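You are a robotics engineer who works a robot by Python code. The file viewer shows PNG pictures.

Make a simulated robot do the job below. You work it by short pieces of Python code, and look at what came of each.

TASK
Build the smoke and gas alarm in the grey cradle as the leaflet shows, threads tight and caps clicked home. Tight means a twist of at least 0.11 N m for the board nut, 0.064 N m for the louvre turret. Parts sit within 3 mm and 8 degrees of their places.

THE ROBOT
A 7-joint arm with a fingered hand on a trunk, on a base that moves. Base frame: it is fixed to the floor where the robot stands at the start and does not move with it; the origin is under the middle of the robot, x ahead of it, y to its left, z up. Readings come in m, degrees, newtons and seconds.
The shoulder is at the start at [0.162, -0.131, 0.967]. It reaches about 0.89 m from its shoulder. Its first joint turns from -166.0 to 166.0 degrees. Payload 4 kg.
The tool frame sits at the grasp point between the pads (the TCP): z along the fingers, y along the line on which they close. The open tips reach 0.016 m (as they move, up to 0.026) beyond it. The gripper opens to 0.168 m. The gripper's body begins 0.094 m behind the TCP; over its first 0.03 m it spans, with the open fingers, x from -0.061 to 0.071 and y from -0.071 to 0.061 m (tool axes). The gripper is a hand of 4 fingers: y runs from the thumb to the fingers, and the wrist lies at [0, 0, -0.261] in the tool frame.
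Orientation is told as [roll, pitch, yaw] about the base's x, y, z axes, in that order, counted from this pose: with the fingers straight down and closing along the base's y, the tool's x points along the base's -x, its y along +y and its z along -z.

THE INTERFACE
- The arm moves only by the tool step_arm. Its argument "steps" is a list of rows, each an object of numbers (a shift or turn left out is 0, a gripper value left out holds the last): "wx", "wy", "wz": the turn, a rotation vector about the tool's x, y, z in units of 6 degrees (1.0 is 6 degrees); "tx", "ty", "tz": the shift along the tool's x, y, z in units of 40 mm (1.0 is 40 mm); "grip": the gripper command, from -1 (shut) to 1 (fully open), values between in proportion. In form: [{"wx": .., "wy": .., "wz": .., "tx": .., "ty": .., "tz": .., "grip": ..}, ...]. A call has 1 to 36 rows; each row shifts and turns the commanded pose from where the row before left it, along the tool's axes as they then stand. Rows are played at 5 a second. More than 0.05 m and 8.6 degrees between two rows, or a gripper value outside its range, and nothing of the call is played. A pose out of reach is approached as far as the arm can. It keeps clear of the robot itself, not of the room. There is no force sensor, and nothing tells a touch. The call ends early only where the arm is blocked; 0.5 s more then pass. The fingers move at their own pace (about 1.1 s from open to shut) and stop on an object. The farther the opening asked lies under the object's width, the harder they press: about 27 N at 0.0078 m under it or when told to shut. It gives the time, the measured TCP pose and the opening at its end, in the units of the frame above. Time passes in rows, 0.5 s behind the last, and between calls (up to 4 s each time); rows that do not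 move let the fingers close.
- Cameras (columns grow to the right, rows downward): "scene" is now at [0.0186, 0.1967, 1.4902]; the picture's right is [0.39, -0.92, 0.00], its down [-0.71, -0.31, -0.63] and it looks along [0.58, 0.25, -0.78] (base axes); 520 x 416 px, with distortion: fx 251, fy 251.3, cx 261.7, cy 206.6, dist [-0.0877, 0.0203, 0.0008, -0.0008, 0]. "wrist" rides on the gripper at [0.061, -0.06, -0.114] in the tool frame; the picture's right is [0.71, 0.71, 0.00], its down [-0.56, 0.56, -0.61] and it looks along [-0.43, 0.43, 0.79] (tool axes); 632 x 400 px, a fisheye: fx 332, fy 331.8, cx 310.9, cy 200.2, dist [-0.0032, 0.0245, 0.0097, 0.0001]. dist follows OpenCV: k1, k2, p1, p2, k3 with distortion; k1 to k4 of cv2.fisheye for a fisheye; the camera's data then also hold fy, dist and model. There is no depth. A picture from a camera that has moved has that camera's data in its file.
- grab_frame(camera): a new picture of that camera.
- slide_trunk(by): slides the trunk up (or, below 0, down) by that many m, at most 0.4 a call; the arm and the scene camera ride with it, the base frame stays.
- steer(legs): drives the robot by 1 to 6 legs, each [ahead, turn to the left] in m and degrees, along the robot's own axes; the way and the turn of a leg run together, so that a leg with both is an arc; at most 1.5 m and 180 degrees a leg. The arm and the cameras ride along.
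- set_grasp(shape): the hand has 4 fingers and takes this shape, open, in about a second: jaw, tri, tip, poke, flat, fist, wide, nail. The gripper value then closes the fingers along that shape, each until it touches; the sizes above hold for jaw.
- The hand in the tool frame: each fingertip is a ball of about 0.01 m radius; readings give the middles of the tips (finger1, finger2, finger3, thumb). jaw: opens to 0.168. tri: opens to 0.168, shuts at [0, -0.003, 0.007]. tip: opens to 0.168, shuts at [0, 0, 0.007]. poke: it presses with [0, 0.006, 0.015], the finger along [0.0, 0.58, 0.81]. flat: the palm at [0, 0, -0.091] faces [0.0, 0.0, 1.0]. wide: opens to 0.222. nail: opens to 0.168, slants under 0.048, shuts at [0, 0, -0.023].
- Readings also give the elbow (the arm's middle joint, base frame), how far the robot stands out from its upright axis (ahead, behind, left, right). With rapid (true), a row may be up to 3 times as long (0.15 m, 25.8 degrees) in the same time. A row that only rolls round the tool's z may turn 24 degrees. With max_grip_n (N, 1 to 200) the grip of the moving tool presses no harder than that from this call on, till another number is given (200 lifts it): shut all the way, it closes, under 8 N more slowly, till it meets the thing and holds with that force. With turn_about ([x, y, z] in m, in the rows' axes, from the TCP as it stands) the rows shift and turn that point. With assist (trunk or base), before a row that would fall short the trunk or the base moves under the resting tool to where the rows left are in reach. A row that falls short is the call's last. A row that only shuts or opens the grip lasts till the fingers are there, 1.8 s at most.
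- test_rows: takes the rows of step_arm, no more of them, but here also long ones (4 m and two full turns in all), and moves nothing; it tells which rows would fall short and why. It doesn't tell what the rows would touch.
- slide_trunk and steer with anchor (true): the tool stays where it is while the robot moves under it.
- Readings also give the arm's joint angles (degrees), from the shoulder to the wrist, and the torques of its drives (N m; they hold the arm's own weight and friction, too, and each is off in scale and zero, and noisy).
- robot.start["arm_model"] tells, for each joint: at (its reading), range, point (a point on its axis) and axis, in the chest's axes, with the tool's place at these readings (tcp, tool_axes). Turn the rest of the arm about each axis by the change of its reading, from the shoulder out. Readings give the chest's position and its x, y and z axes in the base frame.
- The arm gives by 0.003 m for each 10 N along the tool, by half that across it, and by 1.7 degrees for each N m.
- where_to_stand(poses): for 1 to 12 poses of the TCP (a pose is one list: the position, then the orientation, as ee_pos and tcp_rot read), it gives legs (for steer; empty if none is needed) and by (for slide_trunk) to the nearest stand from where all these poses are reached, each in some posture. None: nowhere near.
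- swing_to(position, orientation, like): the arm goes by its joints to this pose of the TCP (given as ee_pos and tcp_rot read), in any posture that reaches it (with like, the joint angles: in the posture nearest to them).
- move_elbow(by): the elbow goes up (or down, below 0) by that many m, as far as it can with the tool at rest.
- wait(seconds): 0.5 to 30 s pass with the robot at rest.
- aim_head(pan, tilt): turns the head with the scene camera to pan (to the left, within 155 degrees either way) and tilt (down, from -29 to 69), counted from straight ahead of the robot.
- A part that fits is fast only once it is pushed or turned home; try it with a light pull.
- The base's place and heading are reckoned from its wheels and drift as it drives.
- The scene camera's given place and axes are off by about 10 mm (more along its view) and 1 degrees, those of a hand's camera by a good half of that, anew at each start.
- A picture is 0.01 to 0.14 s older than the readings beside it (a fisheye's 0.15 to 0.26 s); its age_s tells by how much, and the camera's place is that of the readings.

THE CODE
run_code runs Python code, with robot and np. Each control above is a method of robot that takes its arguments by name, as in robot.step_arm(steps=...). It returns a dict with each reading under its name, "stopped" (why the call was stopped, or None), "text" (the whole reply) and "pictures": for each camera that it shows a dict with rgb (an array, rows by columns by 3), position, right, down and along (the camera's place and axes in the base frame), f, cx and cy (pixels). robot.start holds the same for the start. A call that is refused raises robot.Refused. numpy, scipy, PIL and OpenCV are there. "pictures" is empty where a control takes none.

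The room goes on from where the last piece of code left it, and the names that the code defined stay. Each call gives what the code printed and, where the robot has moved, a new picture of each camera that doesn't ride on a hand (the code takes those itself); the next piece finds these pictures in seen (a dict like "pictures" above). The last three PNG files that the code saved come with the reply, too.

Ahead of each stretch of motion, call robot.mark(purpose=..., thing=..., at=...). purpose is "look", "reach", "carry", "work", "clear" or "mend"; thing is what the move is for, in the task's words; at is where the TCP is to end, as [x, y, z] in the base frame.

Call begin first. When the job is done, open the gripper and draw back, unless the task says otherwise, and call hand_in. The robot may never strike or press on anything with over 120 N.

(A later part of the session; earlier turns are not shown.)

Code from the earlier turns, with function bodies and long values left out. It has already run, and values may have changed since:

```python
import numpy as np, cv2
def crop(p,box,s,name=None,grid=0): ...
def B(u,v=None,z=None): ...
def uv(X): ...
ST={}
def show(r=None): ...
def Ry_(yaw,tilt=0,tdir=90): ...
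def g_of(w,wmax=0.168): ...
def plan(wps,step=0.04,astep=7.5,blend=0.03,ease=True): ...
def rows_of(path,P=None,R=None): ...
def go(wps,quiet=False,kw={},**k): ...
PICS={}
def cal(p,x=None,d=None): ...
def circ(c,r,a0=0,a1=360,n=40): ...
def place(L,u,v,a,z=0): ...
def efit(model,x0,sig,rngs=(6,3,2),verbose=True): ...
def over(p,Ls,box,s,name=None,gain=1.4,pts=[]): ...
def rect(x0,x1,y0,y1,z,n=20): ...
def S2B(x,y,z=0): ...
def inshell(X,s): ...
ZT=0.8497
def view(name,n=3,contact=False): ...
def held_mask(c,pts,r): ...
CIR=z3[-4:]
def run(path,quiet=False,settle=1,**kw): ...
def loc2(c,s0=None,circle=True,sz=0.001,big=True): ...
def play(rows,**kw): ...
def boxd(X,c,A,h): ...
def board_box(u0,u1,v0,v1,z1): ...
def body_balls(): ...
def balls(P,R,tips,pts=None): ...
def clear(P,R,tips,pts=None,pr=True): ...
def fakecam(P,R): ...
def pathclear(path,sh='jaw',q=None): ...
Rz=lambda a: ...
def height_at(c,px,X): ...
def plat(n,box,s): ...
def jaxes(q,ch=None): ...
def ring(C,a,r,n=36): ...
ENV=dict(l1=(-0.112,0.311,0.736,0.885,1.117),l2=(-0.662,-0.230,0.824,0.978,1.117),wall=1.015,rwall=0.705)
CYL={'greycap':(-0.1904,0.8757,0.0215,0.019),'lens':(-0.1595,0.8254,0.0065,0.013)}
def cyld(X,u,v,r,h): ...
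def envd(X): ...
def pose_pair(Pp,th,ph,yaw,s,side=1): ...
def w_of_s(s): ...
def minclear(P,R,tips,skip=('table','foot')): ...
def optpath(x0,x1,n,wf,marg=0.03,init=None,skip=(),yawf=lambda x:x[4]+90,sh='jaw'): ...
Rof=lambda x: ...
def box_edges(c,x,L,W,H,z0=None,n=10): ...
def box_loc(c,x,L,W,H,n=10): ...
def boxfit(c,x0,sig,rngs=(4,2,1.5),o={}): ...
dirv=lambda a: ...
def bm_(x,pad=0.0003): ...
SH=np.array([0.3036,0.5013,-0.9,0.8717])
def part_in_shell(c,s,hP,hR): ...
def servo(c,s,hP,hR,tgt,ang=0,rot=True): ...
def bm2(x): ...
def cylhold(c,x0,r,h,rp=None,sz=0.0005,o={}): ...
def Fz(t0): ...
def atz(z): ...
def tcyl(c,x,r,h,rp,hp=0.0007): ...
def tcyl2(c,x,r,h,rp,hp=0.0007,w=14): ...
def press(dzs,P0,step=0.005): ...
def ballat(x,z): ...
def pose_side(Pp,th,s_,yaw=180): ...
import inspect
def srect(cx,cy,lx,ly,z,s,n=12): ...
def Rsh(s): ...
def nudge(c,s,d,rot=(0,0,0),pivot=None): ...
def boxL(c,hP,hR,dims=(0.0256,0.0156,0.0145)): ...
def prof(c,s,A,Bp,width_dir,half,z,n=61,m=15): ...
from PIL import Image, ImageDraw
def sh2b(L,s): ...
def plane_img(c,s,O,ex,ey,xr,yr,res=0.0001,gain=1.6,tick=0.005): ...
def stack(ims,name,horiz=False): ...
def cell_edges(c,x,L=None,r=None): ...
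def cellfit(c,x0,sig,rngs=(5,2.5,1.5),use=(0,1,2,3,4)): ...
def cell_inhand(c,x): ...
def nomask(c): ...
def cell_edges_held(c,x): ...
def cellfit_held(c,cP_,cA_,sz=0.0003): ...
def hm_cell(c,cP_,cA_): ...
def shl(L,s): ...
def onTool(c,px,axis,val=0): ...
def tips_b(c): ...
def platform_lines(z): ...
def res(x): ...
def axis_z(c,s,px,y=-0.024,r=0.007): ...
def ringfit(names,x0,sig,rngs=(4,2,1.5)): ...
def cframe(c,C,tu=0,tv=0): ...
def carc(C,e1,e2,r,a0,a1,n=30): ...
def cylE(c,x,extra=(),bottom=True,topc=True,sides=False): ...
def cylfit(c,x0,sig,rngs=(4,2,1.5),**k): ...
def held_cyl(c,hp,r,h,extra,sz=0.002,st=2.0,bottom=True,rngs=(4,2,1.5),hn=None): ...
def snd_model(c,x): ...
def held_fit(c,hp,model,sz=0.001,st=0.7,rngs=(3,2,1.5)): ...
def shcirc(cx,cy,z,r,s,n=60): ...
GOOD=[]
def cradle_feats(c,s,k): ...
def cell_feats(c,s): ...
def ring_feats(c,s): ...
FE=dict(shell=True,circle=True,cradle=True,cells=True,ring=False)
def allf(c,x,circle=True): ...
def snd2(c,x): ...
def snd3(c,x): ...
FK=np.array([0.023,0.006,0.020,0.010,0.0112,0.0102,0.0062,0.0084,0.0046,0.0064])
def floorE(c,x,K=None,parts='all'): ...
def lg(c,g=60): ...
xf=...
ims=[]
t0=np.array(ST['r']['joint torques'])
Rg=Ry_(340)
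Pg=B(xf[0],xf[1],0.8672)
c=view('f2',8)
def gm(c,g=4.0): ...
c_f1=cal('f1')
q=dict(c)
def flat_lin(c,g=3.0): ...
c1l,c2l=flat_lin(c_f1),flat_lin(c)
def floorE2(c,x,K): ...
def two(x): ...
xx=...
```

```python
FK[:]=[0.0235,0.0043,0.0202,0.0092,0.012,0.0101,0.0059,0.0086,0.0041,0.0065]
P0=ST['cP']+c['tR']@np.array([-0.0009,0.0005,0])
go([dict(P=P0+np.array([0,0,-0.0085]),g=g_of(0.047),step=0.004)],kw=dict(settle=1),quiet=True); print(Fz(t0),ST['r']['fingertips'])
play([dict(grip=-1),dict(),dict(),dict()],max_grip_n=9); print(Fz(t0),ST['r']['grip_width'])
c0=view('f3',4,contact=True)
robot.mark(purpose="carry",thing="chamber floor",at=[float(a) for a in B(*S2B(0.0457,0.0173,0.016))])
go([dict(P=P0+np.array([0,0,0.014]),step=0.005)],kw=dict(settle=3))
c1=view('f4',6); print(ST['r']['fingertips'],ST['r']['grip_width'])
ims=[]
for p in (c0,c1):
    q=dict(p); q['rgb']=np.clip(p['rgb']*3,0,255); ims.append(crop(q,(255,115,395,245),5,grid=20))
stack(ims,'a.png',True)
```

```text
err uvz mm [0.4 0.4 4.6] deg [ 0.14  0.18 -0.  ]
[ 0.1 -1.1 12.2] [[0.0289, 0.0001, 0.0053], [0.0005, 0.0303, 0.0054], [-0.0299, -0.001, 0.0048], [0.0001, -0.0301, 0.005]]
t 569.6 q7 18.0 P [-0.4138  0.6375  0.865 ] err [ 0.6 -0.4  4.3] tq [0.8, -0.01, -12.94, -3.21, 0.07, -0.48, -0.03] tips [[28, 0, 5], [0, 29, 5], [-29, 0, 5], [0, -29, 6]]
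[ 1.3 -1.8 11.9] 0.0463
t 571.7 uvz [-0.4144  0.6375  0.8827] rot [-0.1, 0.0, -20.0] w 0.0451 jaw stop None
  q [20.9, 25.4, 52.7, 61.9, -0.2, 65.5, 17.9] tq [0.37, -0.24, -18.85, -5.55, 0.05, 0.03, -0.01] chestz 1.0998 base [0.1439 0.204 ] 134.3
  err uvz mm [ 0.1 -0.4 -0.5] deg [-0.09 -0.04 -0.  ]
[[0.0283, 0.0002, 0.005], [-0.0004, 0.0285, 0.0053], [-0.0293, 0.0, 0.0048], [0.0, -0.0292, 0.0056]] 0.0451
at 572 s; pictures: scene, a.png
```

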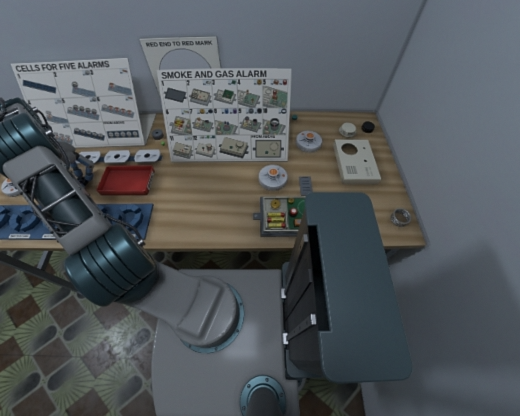

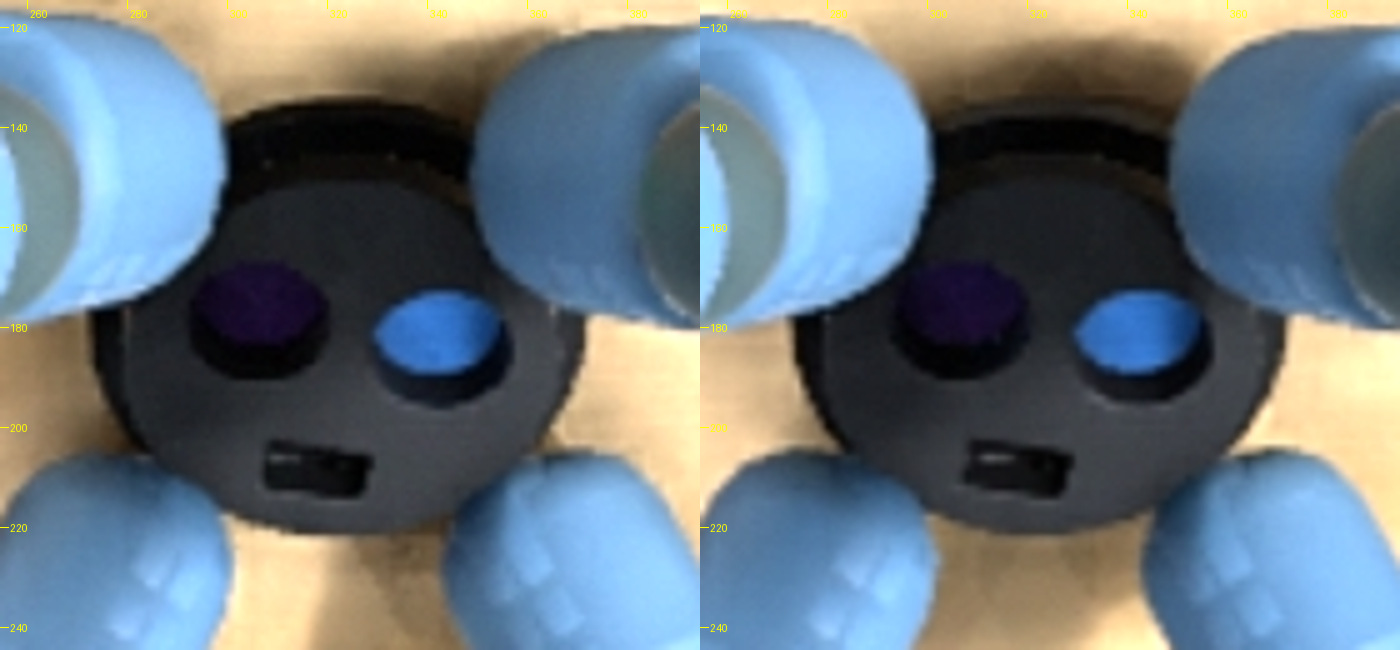

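```python
def floor_held(c,hp,ha,sz=0.001,st=1.0,rngs=(3,2,1.5)):
    C=uv(c['tP']+c['tR']@hp); n=uv(c['tR']@np.array([0,0,-1.])); A=uv(c['tR']@ha); q=flat_lin(nomask(c))
    def m(x):
        E=floorE2(c,x,FK); n_,e1,e2,D_=cframe(c,np.array(x[:3]),x[4],x[5]); C_=np.array(x[:3])
        return [carc(C_,e1,e2,FK[0],-25,25,14),carc(C_+n_*FK[1],e1,e2,FK[0],78,105,8),carc(C_+n_*FK[1],e1,e2,FK[0],-105,-78,8),carc(C_+n_*FK[3],e1,e2,FK[2],160,200,12),carc(C_+n_*FK[3],e1,e2,FK[2],-30,30,14)]+E[5:11]
    x=efit(lambda x:[(q,e_,{}) for e_ in m(x)],[*C,np.degrees(np.arctan2(A[1],A[0])),-np.degrees(np.arcsin(n[1])),np.degrees(np.arcsin(n[0]))],[0.005,0.005,sz,5,st,st],rngs=rngs)
    a=np.radians(x[3]); return x,m(x),c['tR'].T@(B(*x[:3])-c['tP']),c['tR'].T@B(np.cos(a),np.sin(a),0)
ha=c['tR'].T@B(np.cos(np.radians(149.55)),np.sin(np.radians(149.55)),0)
x_,E,hp,ha=floor_held(c1,np.array([0,0,0.0165]),ha); print(hp,ha)
PV=[g_ for g_ in GOOD if g_[0] in('w_bs2','c2j','c3d')]+[('brown11',cal('brown11'),[0.304,0.5006,-0.4486,0.8718])]
def pegE(x,p,s_): return [(p,place(np.array(e_),*s_),dict(wts=[1,0,1])) for e_ in rect(x[0]-x[2]/2,x[0]+x[2]/2,x[1]-x[3]/2,x[1]+x[3]/2,x[4],8)]
ims=[plane_img(p,s_,(0,0,0.0025),(1,0,0),(0,1,0),(0.034,0.058),(-0.004,0.018),res=0.00007,tick=0.002,gain=1.6) for nm,p,s_ in PV]
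stack(ims,'a.png',True); print(CIR)
```

```text
fit [ -0.4145   0.6378   0.867  149.4003  -0.2562  -0.3029] n 139 med 0.21 inl 0.94
[ 0.0004 -0.0003  0.0162] [ 0.5649  0.8252 -0.0007]
[ 0.0457  0.0173 -0.0016  0.0277]
at 572 s; pictures: a.png
```

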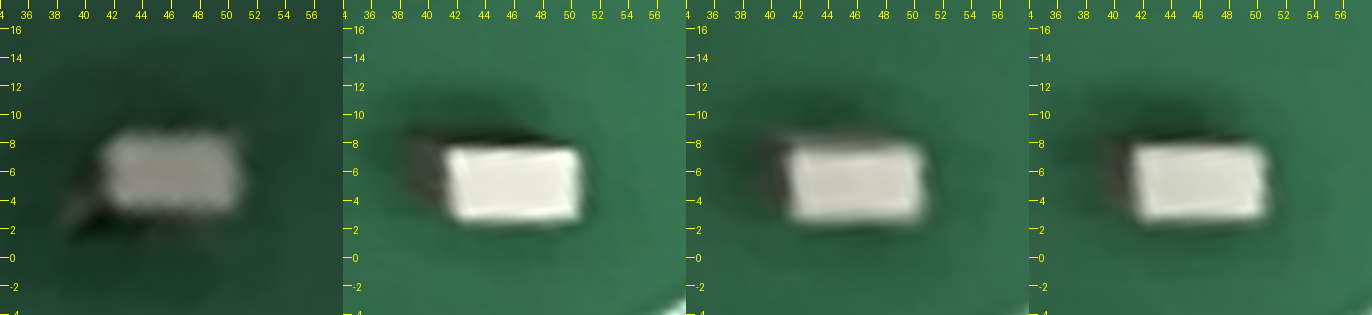

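```python
FC=(0.0458,0.0174)
Rt=Ry_(190.2); Ph=B(*S2B(FC[0],FC[1],0.012))-Rt@hp
P0=ST['cP'].copy()
path=plan([dict(P=P0+B(0,0,0.025),step=0.012),dict(P=P0+B(0.05,-0.01,0.048),R=Ry_(332),step=0.028),dict(P=B(0.15,0.545,0.932),R=Ry_(215),step=0.038),dict(P=Ph+B(-0.012,0,0.03),R=Rt,step=0.03),dict(P=Ph,R=Rt,step=0.012)])
print(len(path)); print(robot.test_rows(steps=rows_of(path)[:36])['text'][:100])
run(path,settle=2)
c=view('f5',6); print(ST['r']['fingertips'])
FE.update(ring=False)
cm=held_mask(c,[c['tP']+c['tR']@(hp-np.array([0,0,0.004]))],0.0245)
s=loc2(cm); x_,E,hp2,ha2=floor_held(c,hp,ha); Xs=inshell(x_[:3],s); print(hp2,Xs,x_[3]-s[2])
over(c,E+[f[1] for f in allf(c,s)],(230,90,420,260),6,'b.png',gain=2.5); crop(c,(0,0,632,400),2,'a.png')
```

```text
31
every row is in reach
fingertips at the last pose, as now bent (base frame): [[0.64, 0.127, 0.894], 
t 578.7 uvz [0.3449 0.5184 0.8984] rot [0.1, -0.1, -169.8] w 0.0444 jaw stop None
  q [54.2, 98.4, 28.1, 101.1, 0.2, 50.9, 61.0] tq [0.2, -0.37, -14.17, -5.17, 0.06, 0.06, 0.01] chestz 1.0971 base [0.1439 0.204 ] 134.3
  err uvz mm [-2.4 -0.6 -2. ] deg [-0.14 -0.03  0.  ]
[[0.027, 0.0011, 0.0058], [0.0003, 0.027, 0.0056], [-0.0266, -0.0003, 0.0047], [-0.0002, -0.0263, 0.0049]]
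fit [ 0.3006  0.5023 -0.4268  0.8711] n 121 med 0.17 inl 0.9
fit [ 0.3447  0.5192  0.8818 -0.6553 -0.015   0.1507] n 133 med 0.29 inl 0.92
[ 0.0004 -0.0003  0.0164] [0.044  0.0173 0.0107] -0.22850921251558276
at 579 s; pictures: scene, b.png, a.png
```

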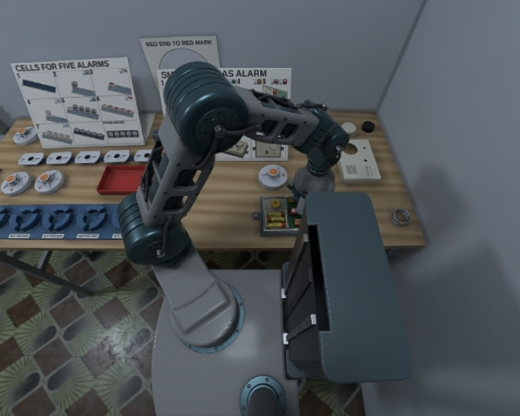

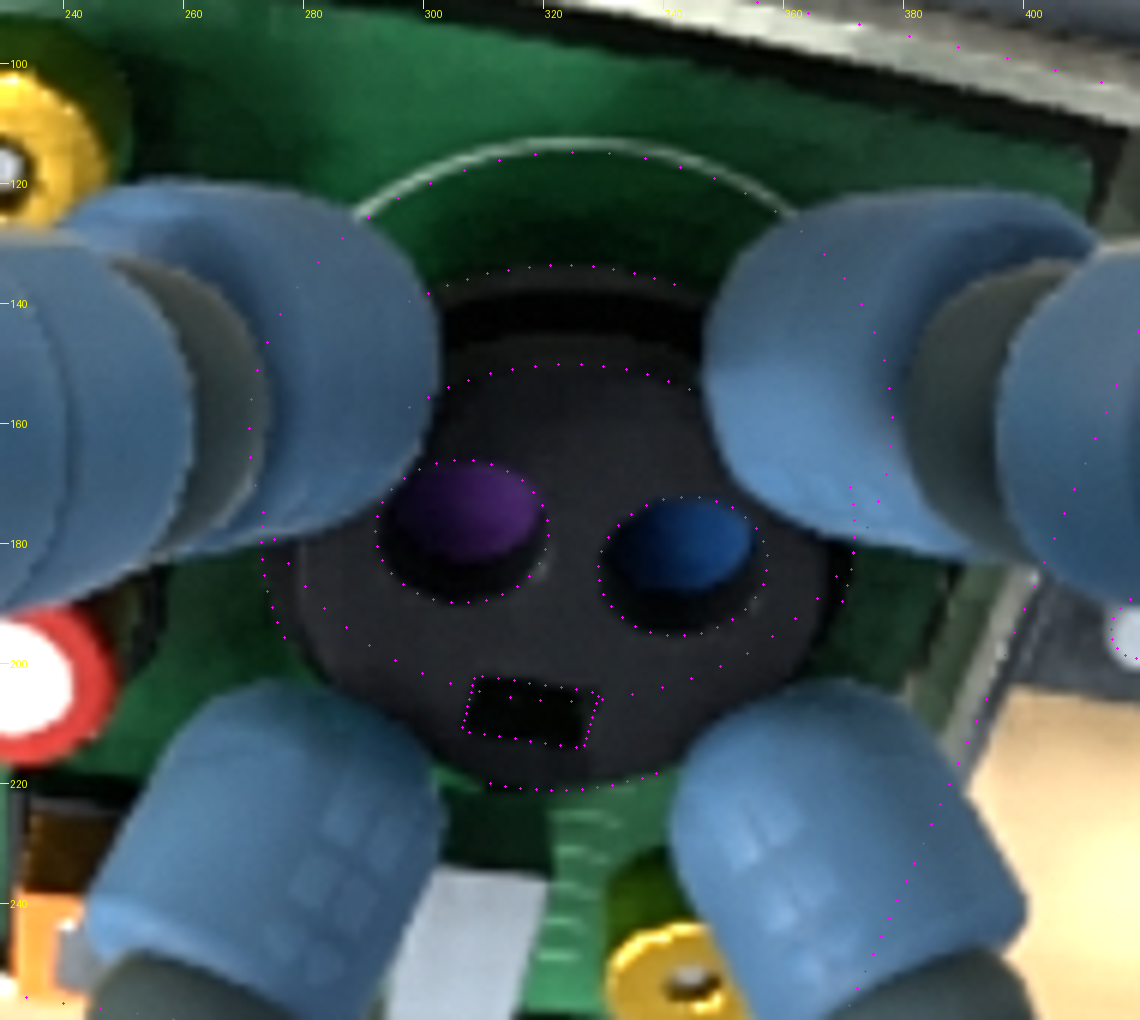

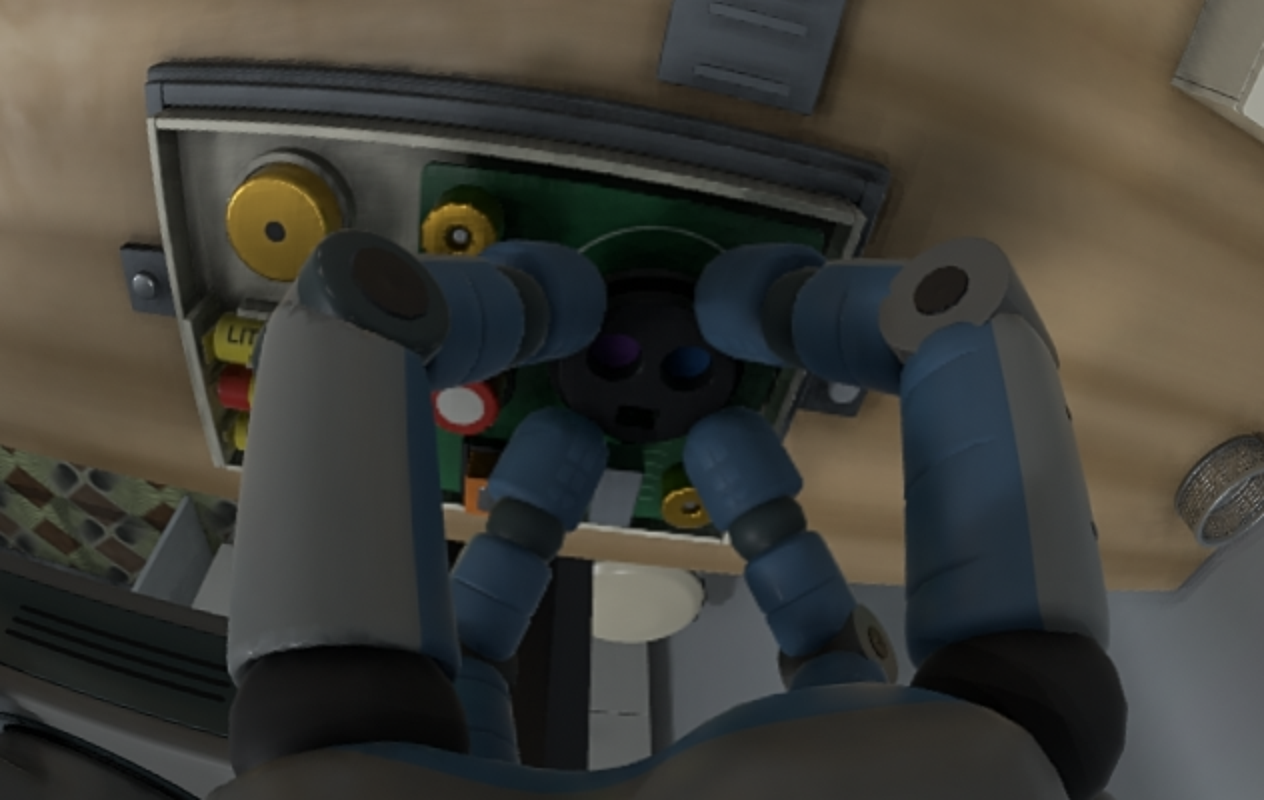

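```python
hp=hp2; ha=ha2
t0=np.array(ST['r']['joint torques'])
P1,R1=nudge(c,s,(0.0018,0.0006,-0.0055),(0,0,0.2))
go([dict(P=P1,R=R1,step=0.005)],kw=dict(settle=2))
c=view('f6',8); print(Fz(t0),ST['r']['fingertips'])
cm=held_mask(c,[c['tP']+c['tR']@(hp-np.array([0,0,0.004]))],0.0235)
s=loc2(cm,s,big=False); x_,E,hp2,ha2=floor_held(c,hp,ha,sz=0.0005); Xs=inshell(x_[:3],s); print(hp2,Xs,x_[3]-s[2])
xc_=efit(lambda x:[(cm,place(circ((x[0],x[1],CIR[2]),CIR[3],n=120),*s),dict(ridge=True))],[CIR[0],CIR[1]],[0.003,0.003],rngs=(3,2))
over(c,E+[place(circ((xc_[0],xc_[1],CIR[2]),CIR[3],n=60),*s)],(250,105,400,240),8,'b.png',gain=3)
```

```text
t 579.8 uvz [0.348  0.5187 0.8926] rot [0.1, -0.1, -169.8] w 0.0444 jaw stop None
  q [54.6, 98.2, 29.0, 100.9, 0.2, 50.2, 60.9] tq [0.45, -0.35, -14.3, -5.2, 0.02, 0.04, -0.01] chestz 1.0971 base [0.1439 0.204 ] 134.3
  err uvz mm [-1.1 -0.9 -2.3] deg [-0.14 -0.03 -0.2 ]
[-0.1 -0.  -0.1] [[0.027, 0.0011, 0.0058], [0.0003, 0.027, 0.0056], [-0.0266, -0.0003, 0.0047], [-0.0002, -0.0263, 0.0049]]
fit [ 0.3009  0.5024 -0.4     0.8705] n 121 med 0.23 inl 0.88
fit [ 0.3475  0.5202  0.876  -0.6985  0.3614  0.2898] n 132 med 0.28 inl 0.92
[ 0.0004 -0.0003  0.0164] [0.0465 0.0181 0.0055] -0.29854439160473784
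fit [0.0455 0.018 ] n 22 med 0.09 inl 1.0
at 580 s; pictures: scene, b.png
```

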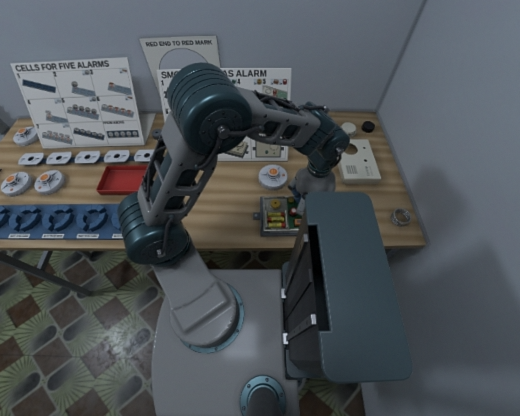

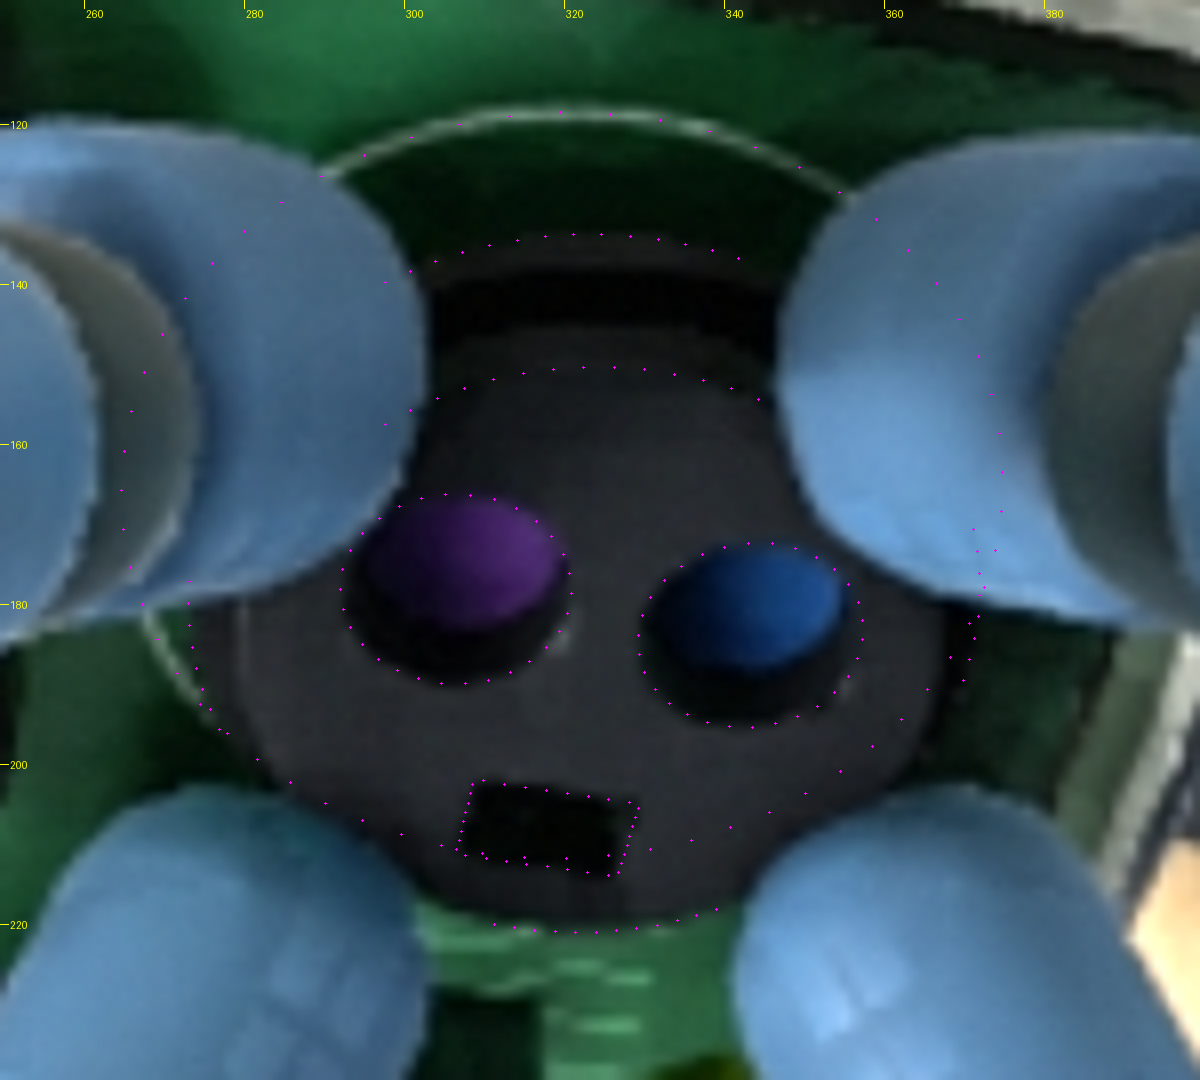

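```python
P1,R1=nudge(c,s,(-0.0008,0.0,-0.0012),(0,0,0.2))
go([dict(P=P1,R=R1,step=0.002),dict(P=P1+np.array([0,0,-0.0035]),step=0.002)],kw=dict(settle=2))
c=view('f7',8,contact=True); print(Fz(t0),ST['r']['fingertips'])
cm=held_mask(c,[c['tP']+c['tR']@(hp-np.array([0,0,0.004]))],0.0235)
s=loc2(cm,s,big=False); x_,E,hp2,ha2=floor_held(c,hp,ha,sz=0.0005,st=2); Xs=inshell(x_[:3],s); print(hp2,Xs,x_[3]-s[2])
xc_=efit(lambda x:[(cm,place(circ((x[0],x[1],CIR[2]),CIR[3],n=120),*s),dict(ridge=True))],[CIR[0],CIR[1]],[0.003,0.003],rngs=(3,2))
over(c,E+[place(circ((xc_[0],xc_[1],CIR[2]),CIR[3],n=60),*s)],(250,105,400,240),8,'b.png',gain=3)
```

```text
t 581.1 uvz [0.3468 0.5185 0.8913] rot [0.0, -0.3, -169.3] w 0.0448 jaw stop None
  q [54.5, 98.1, 29.3, 101.0, 0.3, 49.9, 60.5] tq [0.28, -0.18, -11.94, -3.88, 0.06, -0.15, 0.0] chestz 1.0972 base [0.1439 0.204 ] 134.3
  err uvz mm [-1.4 -1.1  1.1] deg [-0.25  0.17  0.1 ]
[-0.6 -0.2  6.2] [[0.027, 0.0011, 0.0058], [0.0003, 0.027, 0.0056], [-0.0266, -0.0003, 0.0047], [-0.0002, -0.0263, 0.0049]]
fit [ 0.2998  0.5015 -0.387   0.8716] n 115 med 0.15 inl 0.92
fit [ 0.346   0.5195  0.8748  0.1125 -1.2849  0.2654] n 127 med 0.33 inl 0.91
[ 0.0002 -0.0001  0.016 ] [0.0461 0.0183 0.0032] 0.49944781182526105
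fit [0.0457 0.0182] n 18 med 0.07 inl 1.0
at 581 s; pictures: scene, b.png
```

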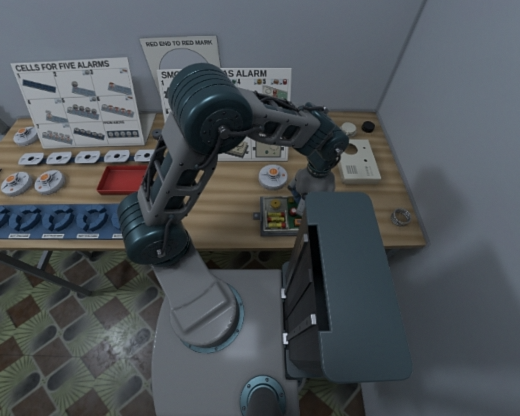

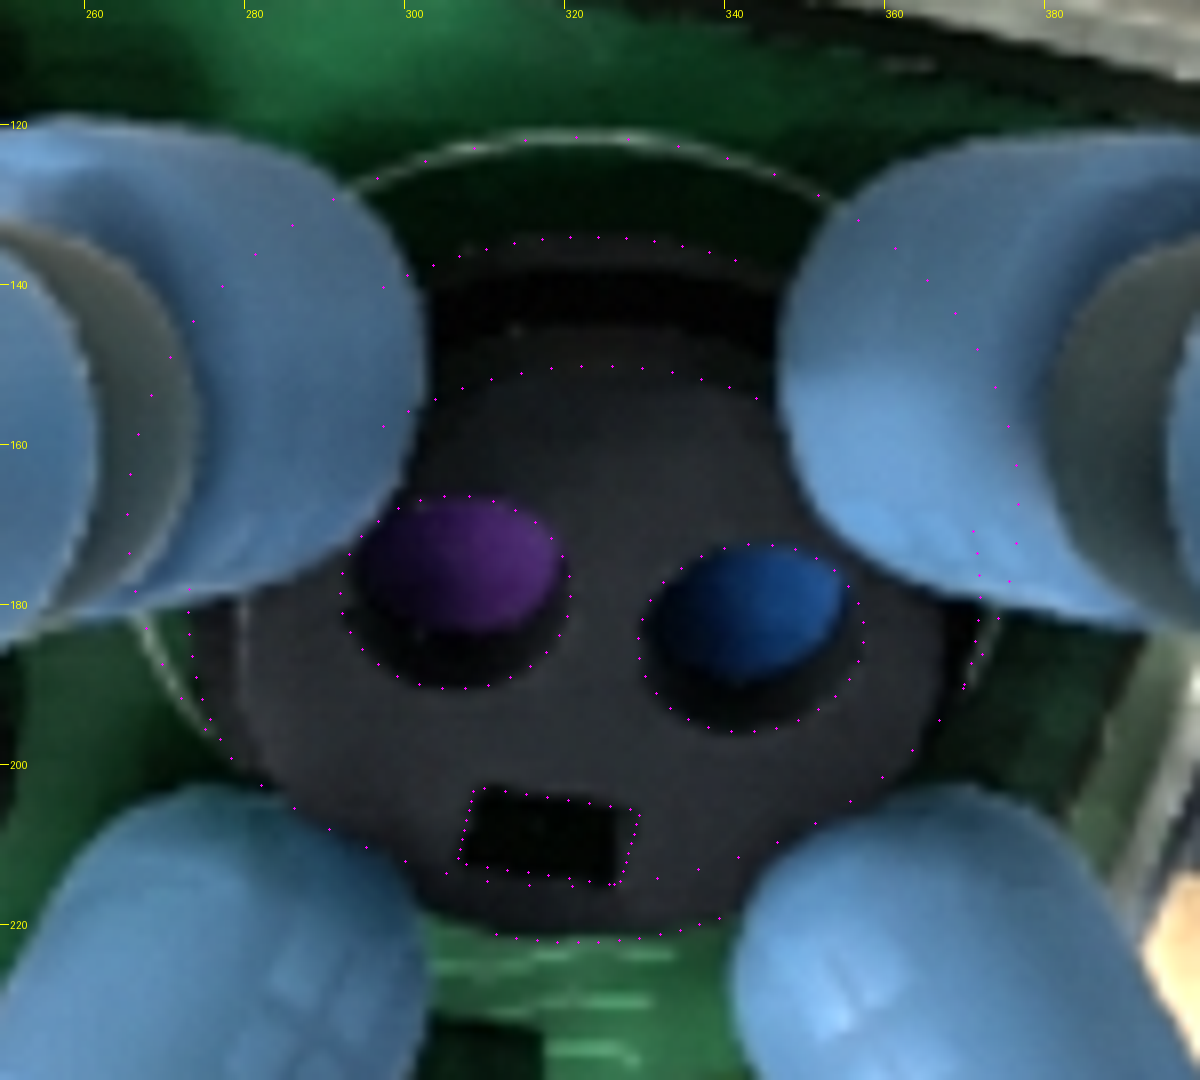

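```python
PV2=PV+[('s9',cal('s9'),[0.3013,0.5022,-0.24,0.8726]),('c3i',cal('c3i'),[0.301,0.5019,-0.48,0.8724]),('w_bh',cal('w_bh'),[0.3041,0.5005,-0.6,0.8725]),('c1h',cal('c1h'),[0.3042,0.5001,-0.7,0.8712])]
for nm,p,s_ in PV2:
    try:
        a=efit(lambda x:[(p,place(circ((x[0],x[1],CIR[2]),x[2],n=120),*s_),dict(ridge=True))],[CIR[0],CIR[1],CIR[3]],[0.003,0.003,0.0003],rngs=(3,2),verbose=False)
        b=efit(lambda x:pegE([*x,0.003],p,s_),[0.046,0.0053,0.009,0.005],[0.002,0.002,0.001,0.001],rngs=(2.5,1.5),verbose=False)
        cam=inshell(uv(np.array(p['position'])),s_)-np.array([0.046,0.005,0.003])
        print(nm,'circle',np.round(a*1000,2),'peg-circle',np.round((b[:2]-a[:2])*1000,2),'size',np.round(b[2:]*1000,2),'slope',np.round(cam[:2]/cam[2],2))
    except Exception as e: print(nm,e)
```

```text
w_bs2 circle [45.67 17.57 27.72] peg-circle [  0.04 -11.86] size [8.94 5.03] slope [-0.69 -0.45]
c2j circle [45.68 17.31 27.73] peg-circle [ -0.12 -11.99] size [8.89 4.94] slope [-0.78  0.39]
c3d circle [45.7  17.35 27.74] peg-circle [ -0.11 -12.12] size [9.   4.86] slope [-0.58  0.3 ]
brown11 circle [45.75 17.31 27.69] peg-circle [ -0.12 -11.91] size [8.81 4.99] slope [-0.63  0.27]
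s9 circle [45.79 17.54 27.76] peg-circle [  0.21 -12.24] size [9. 5.] slope [-0.63  0.71]
c3i circle [45.83 18.06 27.75] peg-circle [  0.17 -12.76] size [9. 5.] slope [-0.59  0.41]
w_bh circle [45.77 17.5  27.71] peg-circle [  0.03 -12.2 ] size [8.98 5.  ] slope [-0.62 -0.76]
c1h circle [45.7  17.29 27.74] peg-circle [  0.3  -11.99] size [9. 5.] slope [-0.61 -0.6 ]
at 581 s; pictures: none, as the robot has not moved
```

```python
P2,R2=nudge(c,s,(-0.0003,0,0.0014),(0,0,-0.3))
P3,_=nudge(c,s,(-0.0011,0,0.0014))
go([dict(P=P2,R=R2),dict(P=P3,R=R2,step=0.0008)],kw=dict(settle=2),ease=False)
def chk(nm):
    global c,s,x_,Xs
    c=view(nm,8,contact=True); print('F',Fz(t0))
    cm=held_mask(c,[c['tP']+c['tR']@(hp-np.array([0,0,0.004]))],0.0235)
    s=loc2(cm,s,big=False); x_,E,hp2,ha2=floor_held(c,hp,ha,sz=0.0005,st=2); Xs=inshell(x_[:3],s)
    xc_=efit(lambda x:[(cm,place(circ((x[0],x[1],CIR[2]),CIR[3],n=120),*s),dict(ridge=True))],[CIR[0],CIR[1]],[0.003,0.003],rngs=(3,2),verbose=False)
    print('floor-circle mm',np.round((Xs[:2]-xc_)*1000,2),'z',Xs[2].round(4),'ang',round(x_[3]-s[2],2),'tilt',x_[4:].round(2))
    over(c,E+[place(circ((xc_[0],xc_[1],CIR[2]),CIR[3],n=60),*s)],(250,105,400,240),8,'b.png',gain=3)
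chk('f8')
```

```text
t 582.4 uvz [0.3468 0.5193 0.8903] rot [0.2, -0.3, -169.7] w 0.0439 jaw stop None
  q [54.3, 98.2, 29.2, 101.2, 0.3, 49.7, 61.0] tq [0.29, -0.04, -14.74, -4.89, 0.04, 0.02, -0.01] chestz 1.0971 base [0.1439 0.204 ] 134.3
  err uvz mm [-0.4 -0.3 -1.3] deg [-0.36  0.01  0.  ]
F [ 0.1  0.2 -0.4]
fit [ 0.3015  0.5024 -0.3687  0.8725] n 115 med 0.19 inl 0.96
fit [ 0.3467  0.5202  0.8743 -0.5599  0.3345 -0.5974] n 122 med 0.28 inl 0.92
floor-circle mm [-0.52 -0.1 ] z 0.0019 ang -0.19 tilt [ 0.33 -0.6 ]
at 582 s; pictures: scene, b.png
```

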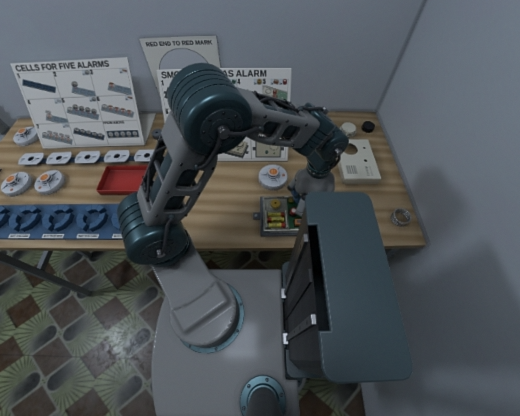

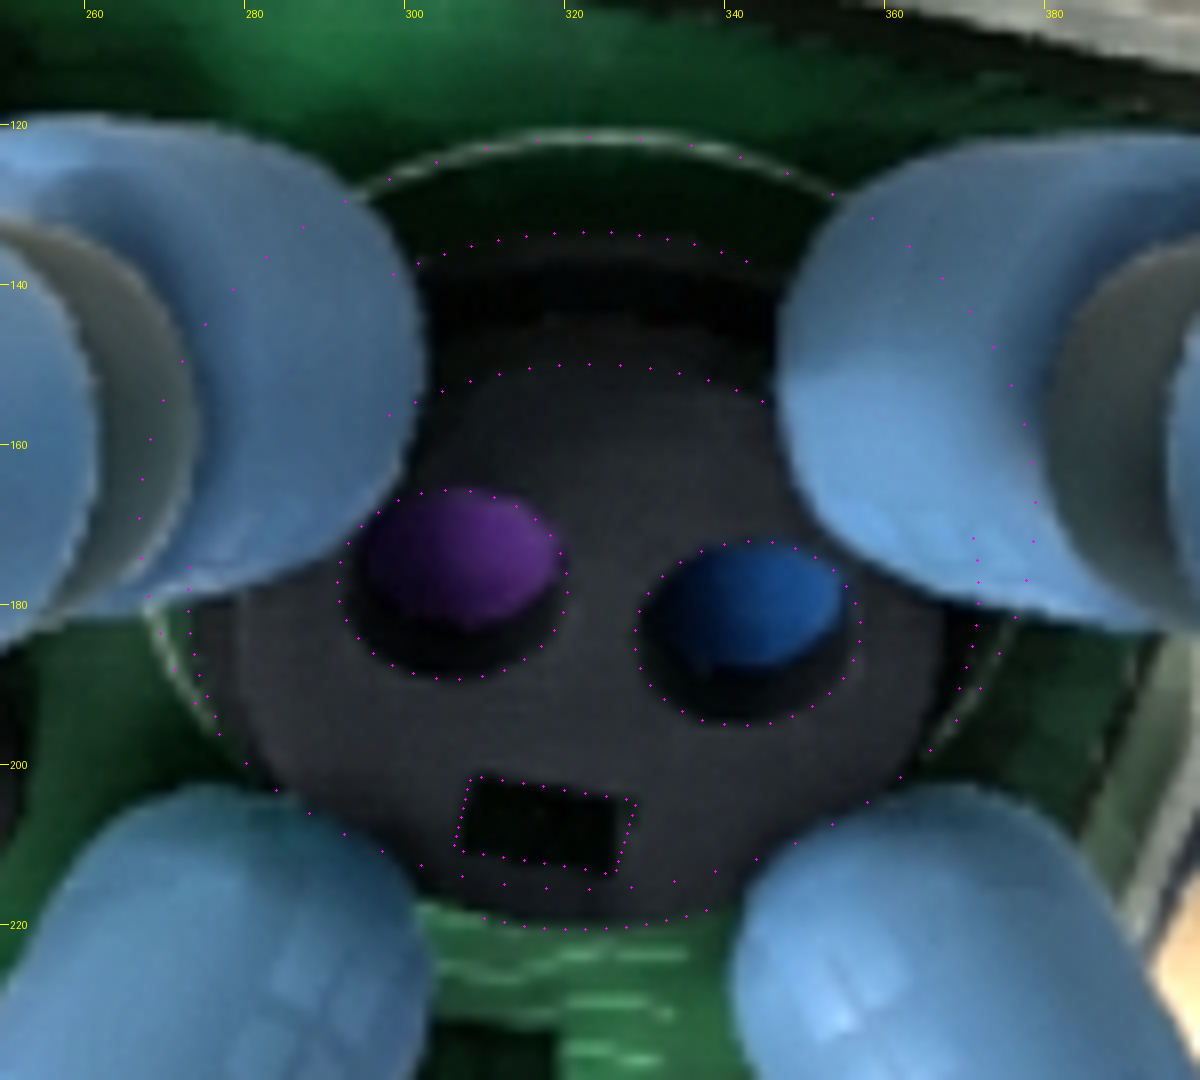

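```python
P4,_=nudge(c,s,(0.0002,0,-0.0065))
go([dict(P=P4,step=0.002)],kw=dict(settle=2))
chk('f9')
```

```text
t 584.2 uvz [0.3462 0.521  0.8855] rot [0.1, -0.2, -169.7] w 0.0438 jaw stop None
  q [54.4, 98.1, 29.8, 101.2, 0.3, 49.1, 61.0] tq [0.31, -0.3, -11.64, -3.69, -0.02, -0.28, -0.02] chestz 1.0971 base [0.1439 0.204 ] 134.3
  err uvz mm [-1.2  1.4  0.4] deg [-0.22  0.03  0.  ]
F [-0.9 -0.7  7.5]
fit [ 0.3008  0.5027 -0.4128  0.8715] n 121 med 0.19 inl 0.9
fit [ 0.3461  0.5202  0.8697 -0.5528 -0.3836 -0.2428] n 128 med 0.29 inl 0.91
floor-circle mm [-0.2  -0.33] z -0.0018 ang -0.14 tilt [-0.38 -0.24]
at 585 s; pictures: scene, b.png
```

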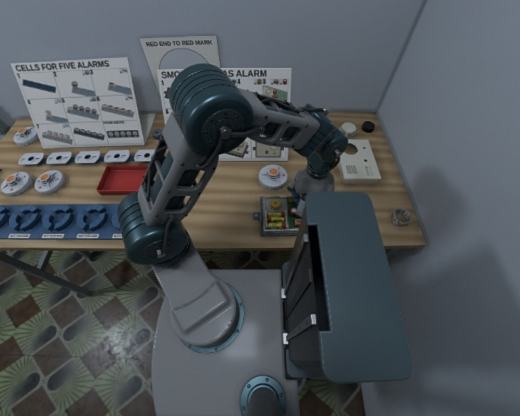

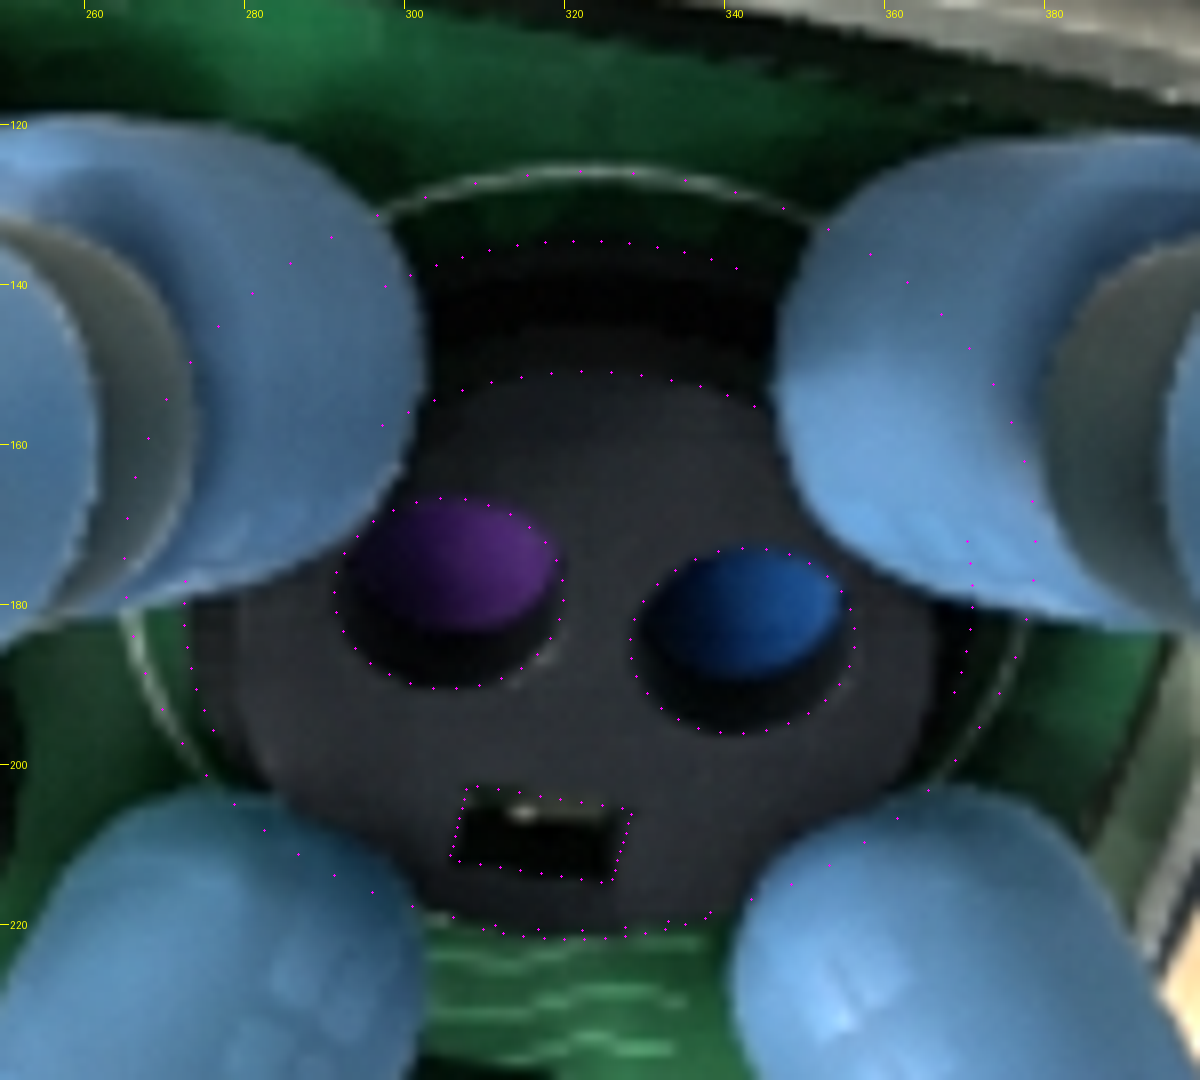

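```python
P0=ST['cP'].copy()
robot.mark(purpose="clear",thing="chamber floor",at=[float(a) for a in P0+np.array([0,0,0.05])])
go([dict(P=P0+np.array([0,0,0.002]))],kw=dict(settle=0),quiet=True)
play([dict(grip=g_of(0.051)),dict()],max_grip_n=200)
go([dict(P=P0+B(0,0,0.024),step=0.012),dict(P=P0+B(-0.004,0.004,0.05),g=g_of(0.075),R=Ry_(185))],kw=dict(settle=2),quiet=True)
c=view('f10',8); s=loc2(c)
C=place(np.array([[FC[0],FC[1],-0.002]]),*s)[0]; cl=flat_lin(c)
x_=efit(lambda x:[(cl,e_,{}) for e_ in floorE(c,x,FK)],[*C,s[2],0,0],[0.003,0.003,0.0003,5,0.3,0.3],rngs=(3,2,1.5)); print(inshell(x_[:3],s),x_[3]-s[2])
crop(c,(0,0,632,400),2,'a.png'); show()
```

```text
err uvz mm [-1.2  1.5 -1.2] deg [-0.22  0.03  0.  ]
t 587.2 q7 61.0 P [0.3463 0.521  0.885 ] err [-1.   1.4 -2.1] tq [-0.14, -0.3, -13.86, -4.28, 0.0, 0.08, -0.02] tips [[30, 0, 5], [0, 31, 5], [-31, 1, 5], [1, -31, 5]]
  err uvz mm [ 0.9 -0.8 -2.1] deg [-0.24  0.33 -0.  ]
fit [ 0.3015  0.5026 -0.4127  0.8721] n 151 med 0.36 inl 0.98
fit [ 0.3471  0.5203  0.871  -0.9465 -0.1101  0.0219] n 185 med 0.3 inl 0.97
[ 0.0456  0.018  -0.0011] -0.533782943644924
t 588.8 uvz [0.3443 0.5228 0.933 ] rot [-0.1, -0.4, -175.0] w 0.0746 jaw stop None
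  q [55.1, 97.0, 24.1, 99.5, 0.0, 56.7, 66.9] tq [0.56, -0.45, -13.7, -5.38, -0.06, 0.08, -0.03] chestz 1.0971 base [0.1439 0.204 ] 134.3
at 589 s; pictures: scene, a.png
```

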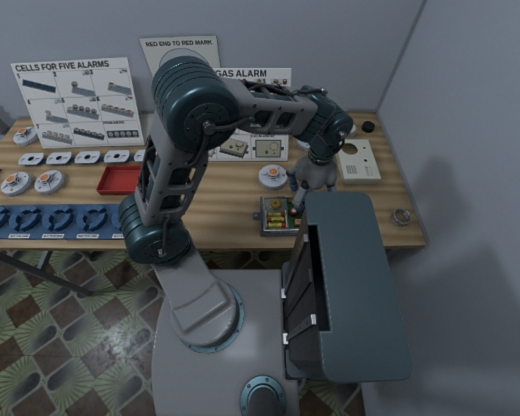

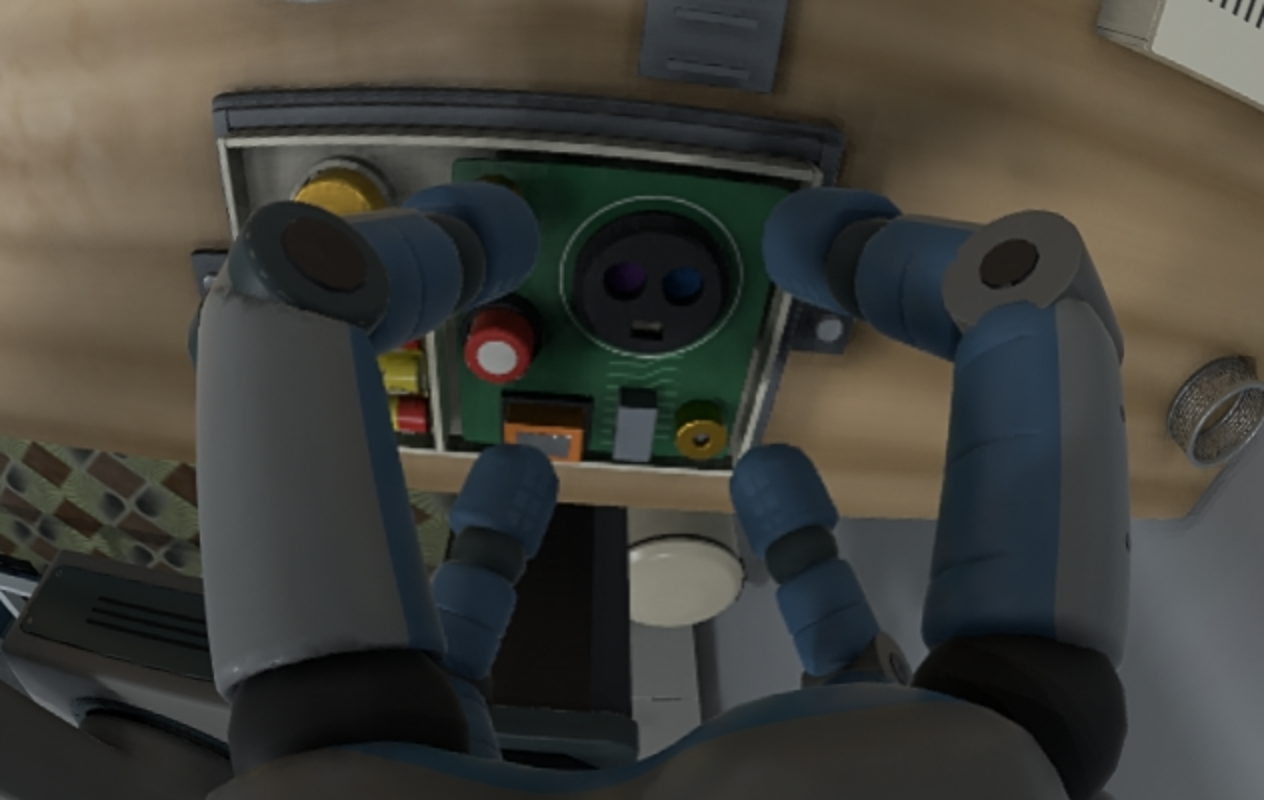

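```python
SH[:]=[0.3011,0.5024,-0.4,0.8718]
for nm,fn in (('back1','a.png'),('back2','b.png')):
    p=cal(nm); print(nm,uv(p['tP']).round(3),p['r']['tcp_rot'],uv(np.array(p['position'])).round(3)); pp=dict(p); pp['rgb']=np.clip(p['rgb']*1.5,0,255); crop(pp,(0,0,632,400),2.2,fn,grid=50)
print(ENV); print(CYL)
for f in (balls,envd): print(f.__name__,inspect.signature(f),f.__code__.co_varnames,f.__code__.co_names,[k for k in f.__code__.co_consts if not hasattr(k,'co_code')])
```

```text
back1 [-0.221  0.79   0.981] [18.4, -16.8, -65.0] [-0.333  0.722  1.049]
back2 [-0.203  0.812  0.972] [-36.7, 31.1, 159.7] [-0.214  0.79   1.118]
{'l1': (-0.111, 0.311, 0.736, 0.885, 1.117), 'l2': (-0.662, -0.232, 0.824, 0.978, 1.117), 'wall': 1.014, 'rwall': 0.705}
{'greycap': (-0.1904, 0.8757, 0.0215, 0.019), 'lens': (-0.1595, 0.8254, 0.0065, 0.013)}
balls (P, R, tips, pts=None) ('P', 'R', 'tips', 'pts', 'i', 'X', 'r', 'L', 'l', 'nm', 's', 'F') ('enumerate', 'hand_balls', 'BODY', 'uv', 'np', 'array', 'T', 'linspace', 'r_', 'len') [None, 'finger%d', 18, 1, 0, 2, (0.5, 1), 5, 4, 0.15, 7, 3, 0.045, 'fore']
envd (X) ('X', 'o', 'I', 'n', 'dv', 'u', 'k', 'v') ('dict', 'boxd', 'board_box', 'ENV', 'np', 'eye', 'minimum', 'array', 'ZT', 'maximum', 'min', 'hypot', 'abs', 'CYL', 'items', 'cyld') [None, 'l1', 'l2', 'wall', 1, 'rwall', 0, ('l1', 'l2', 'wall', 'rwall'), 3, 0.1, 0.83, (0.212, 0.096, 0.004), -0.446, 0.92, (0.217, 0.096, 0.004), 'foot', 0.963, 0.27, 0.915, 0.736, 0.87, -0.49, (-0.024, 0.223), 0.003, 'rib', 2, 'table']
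at 589 s; pictures: a.png, b.png
```

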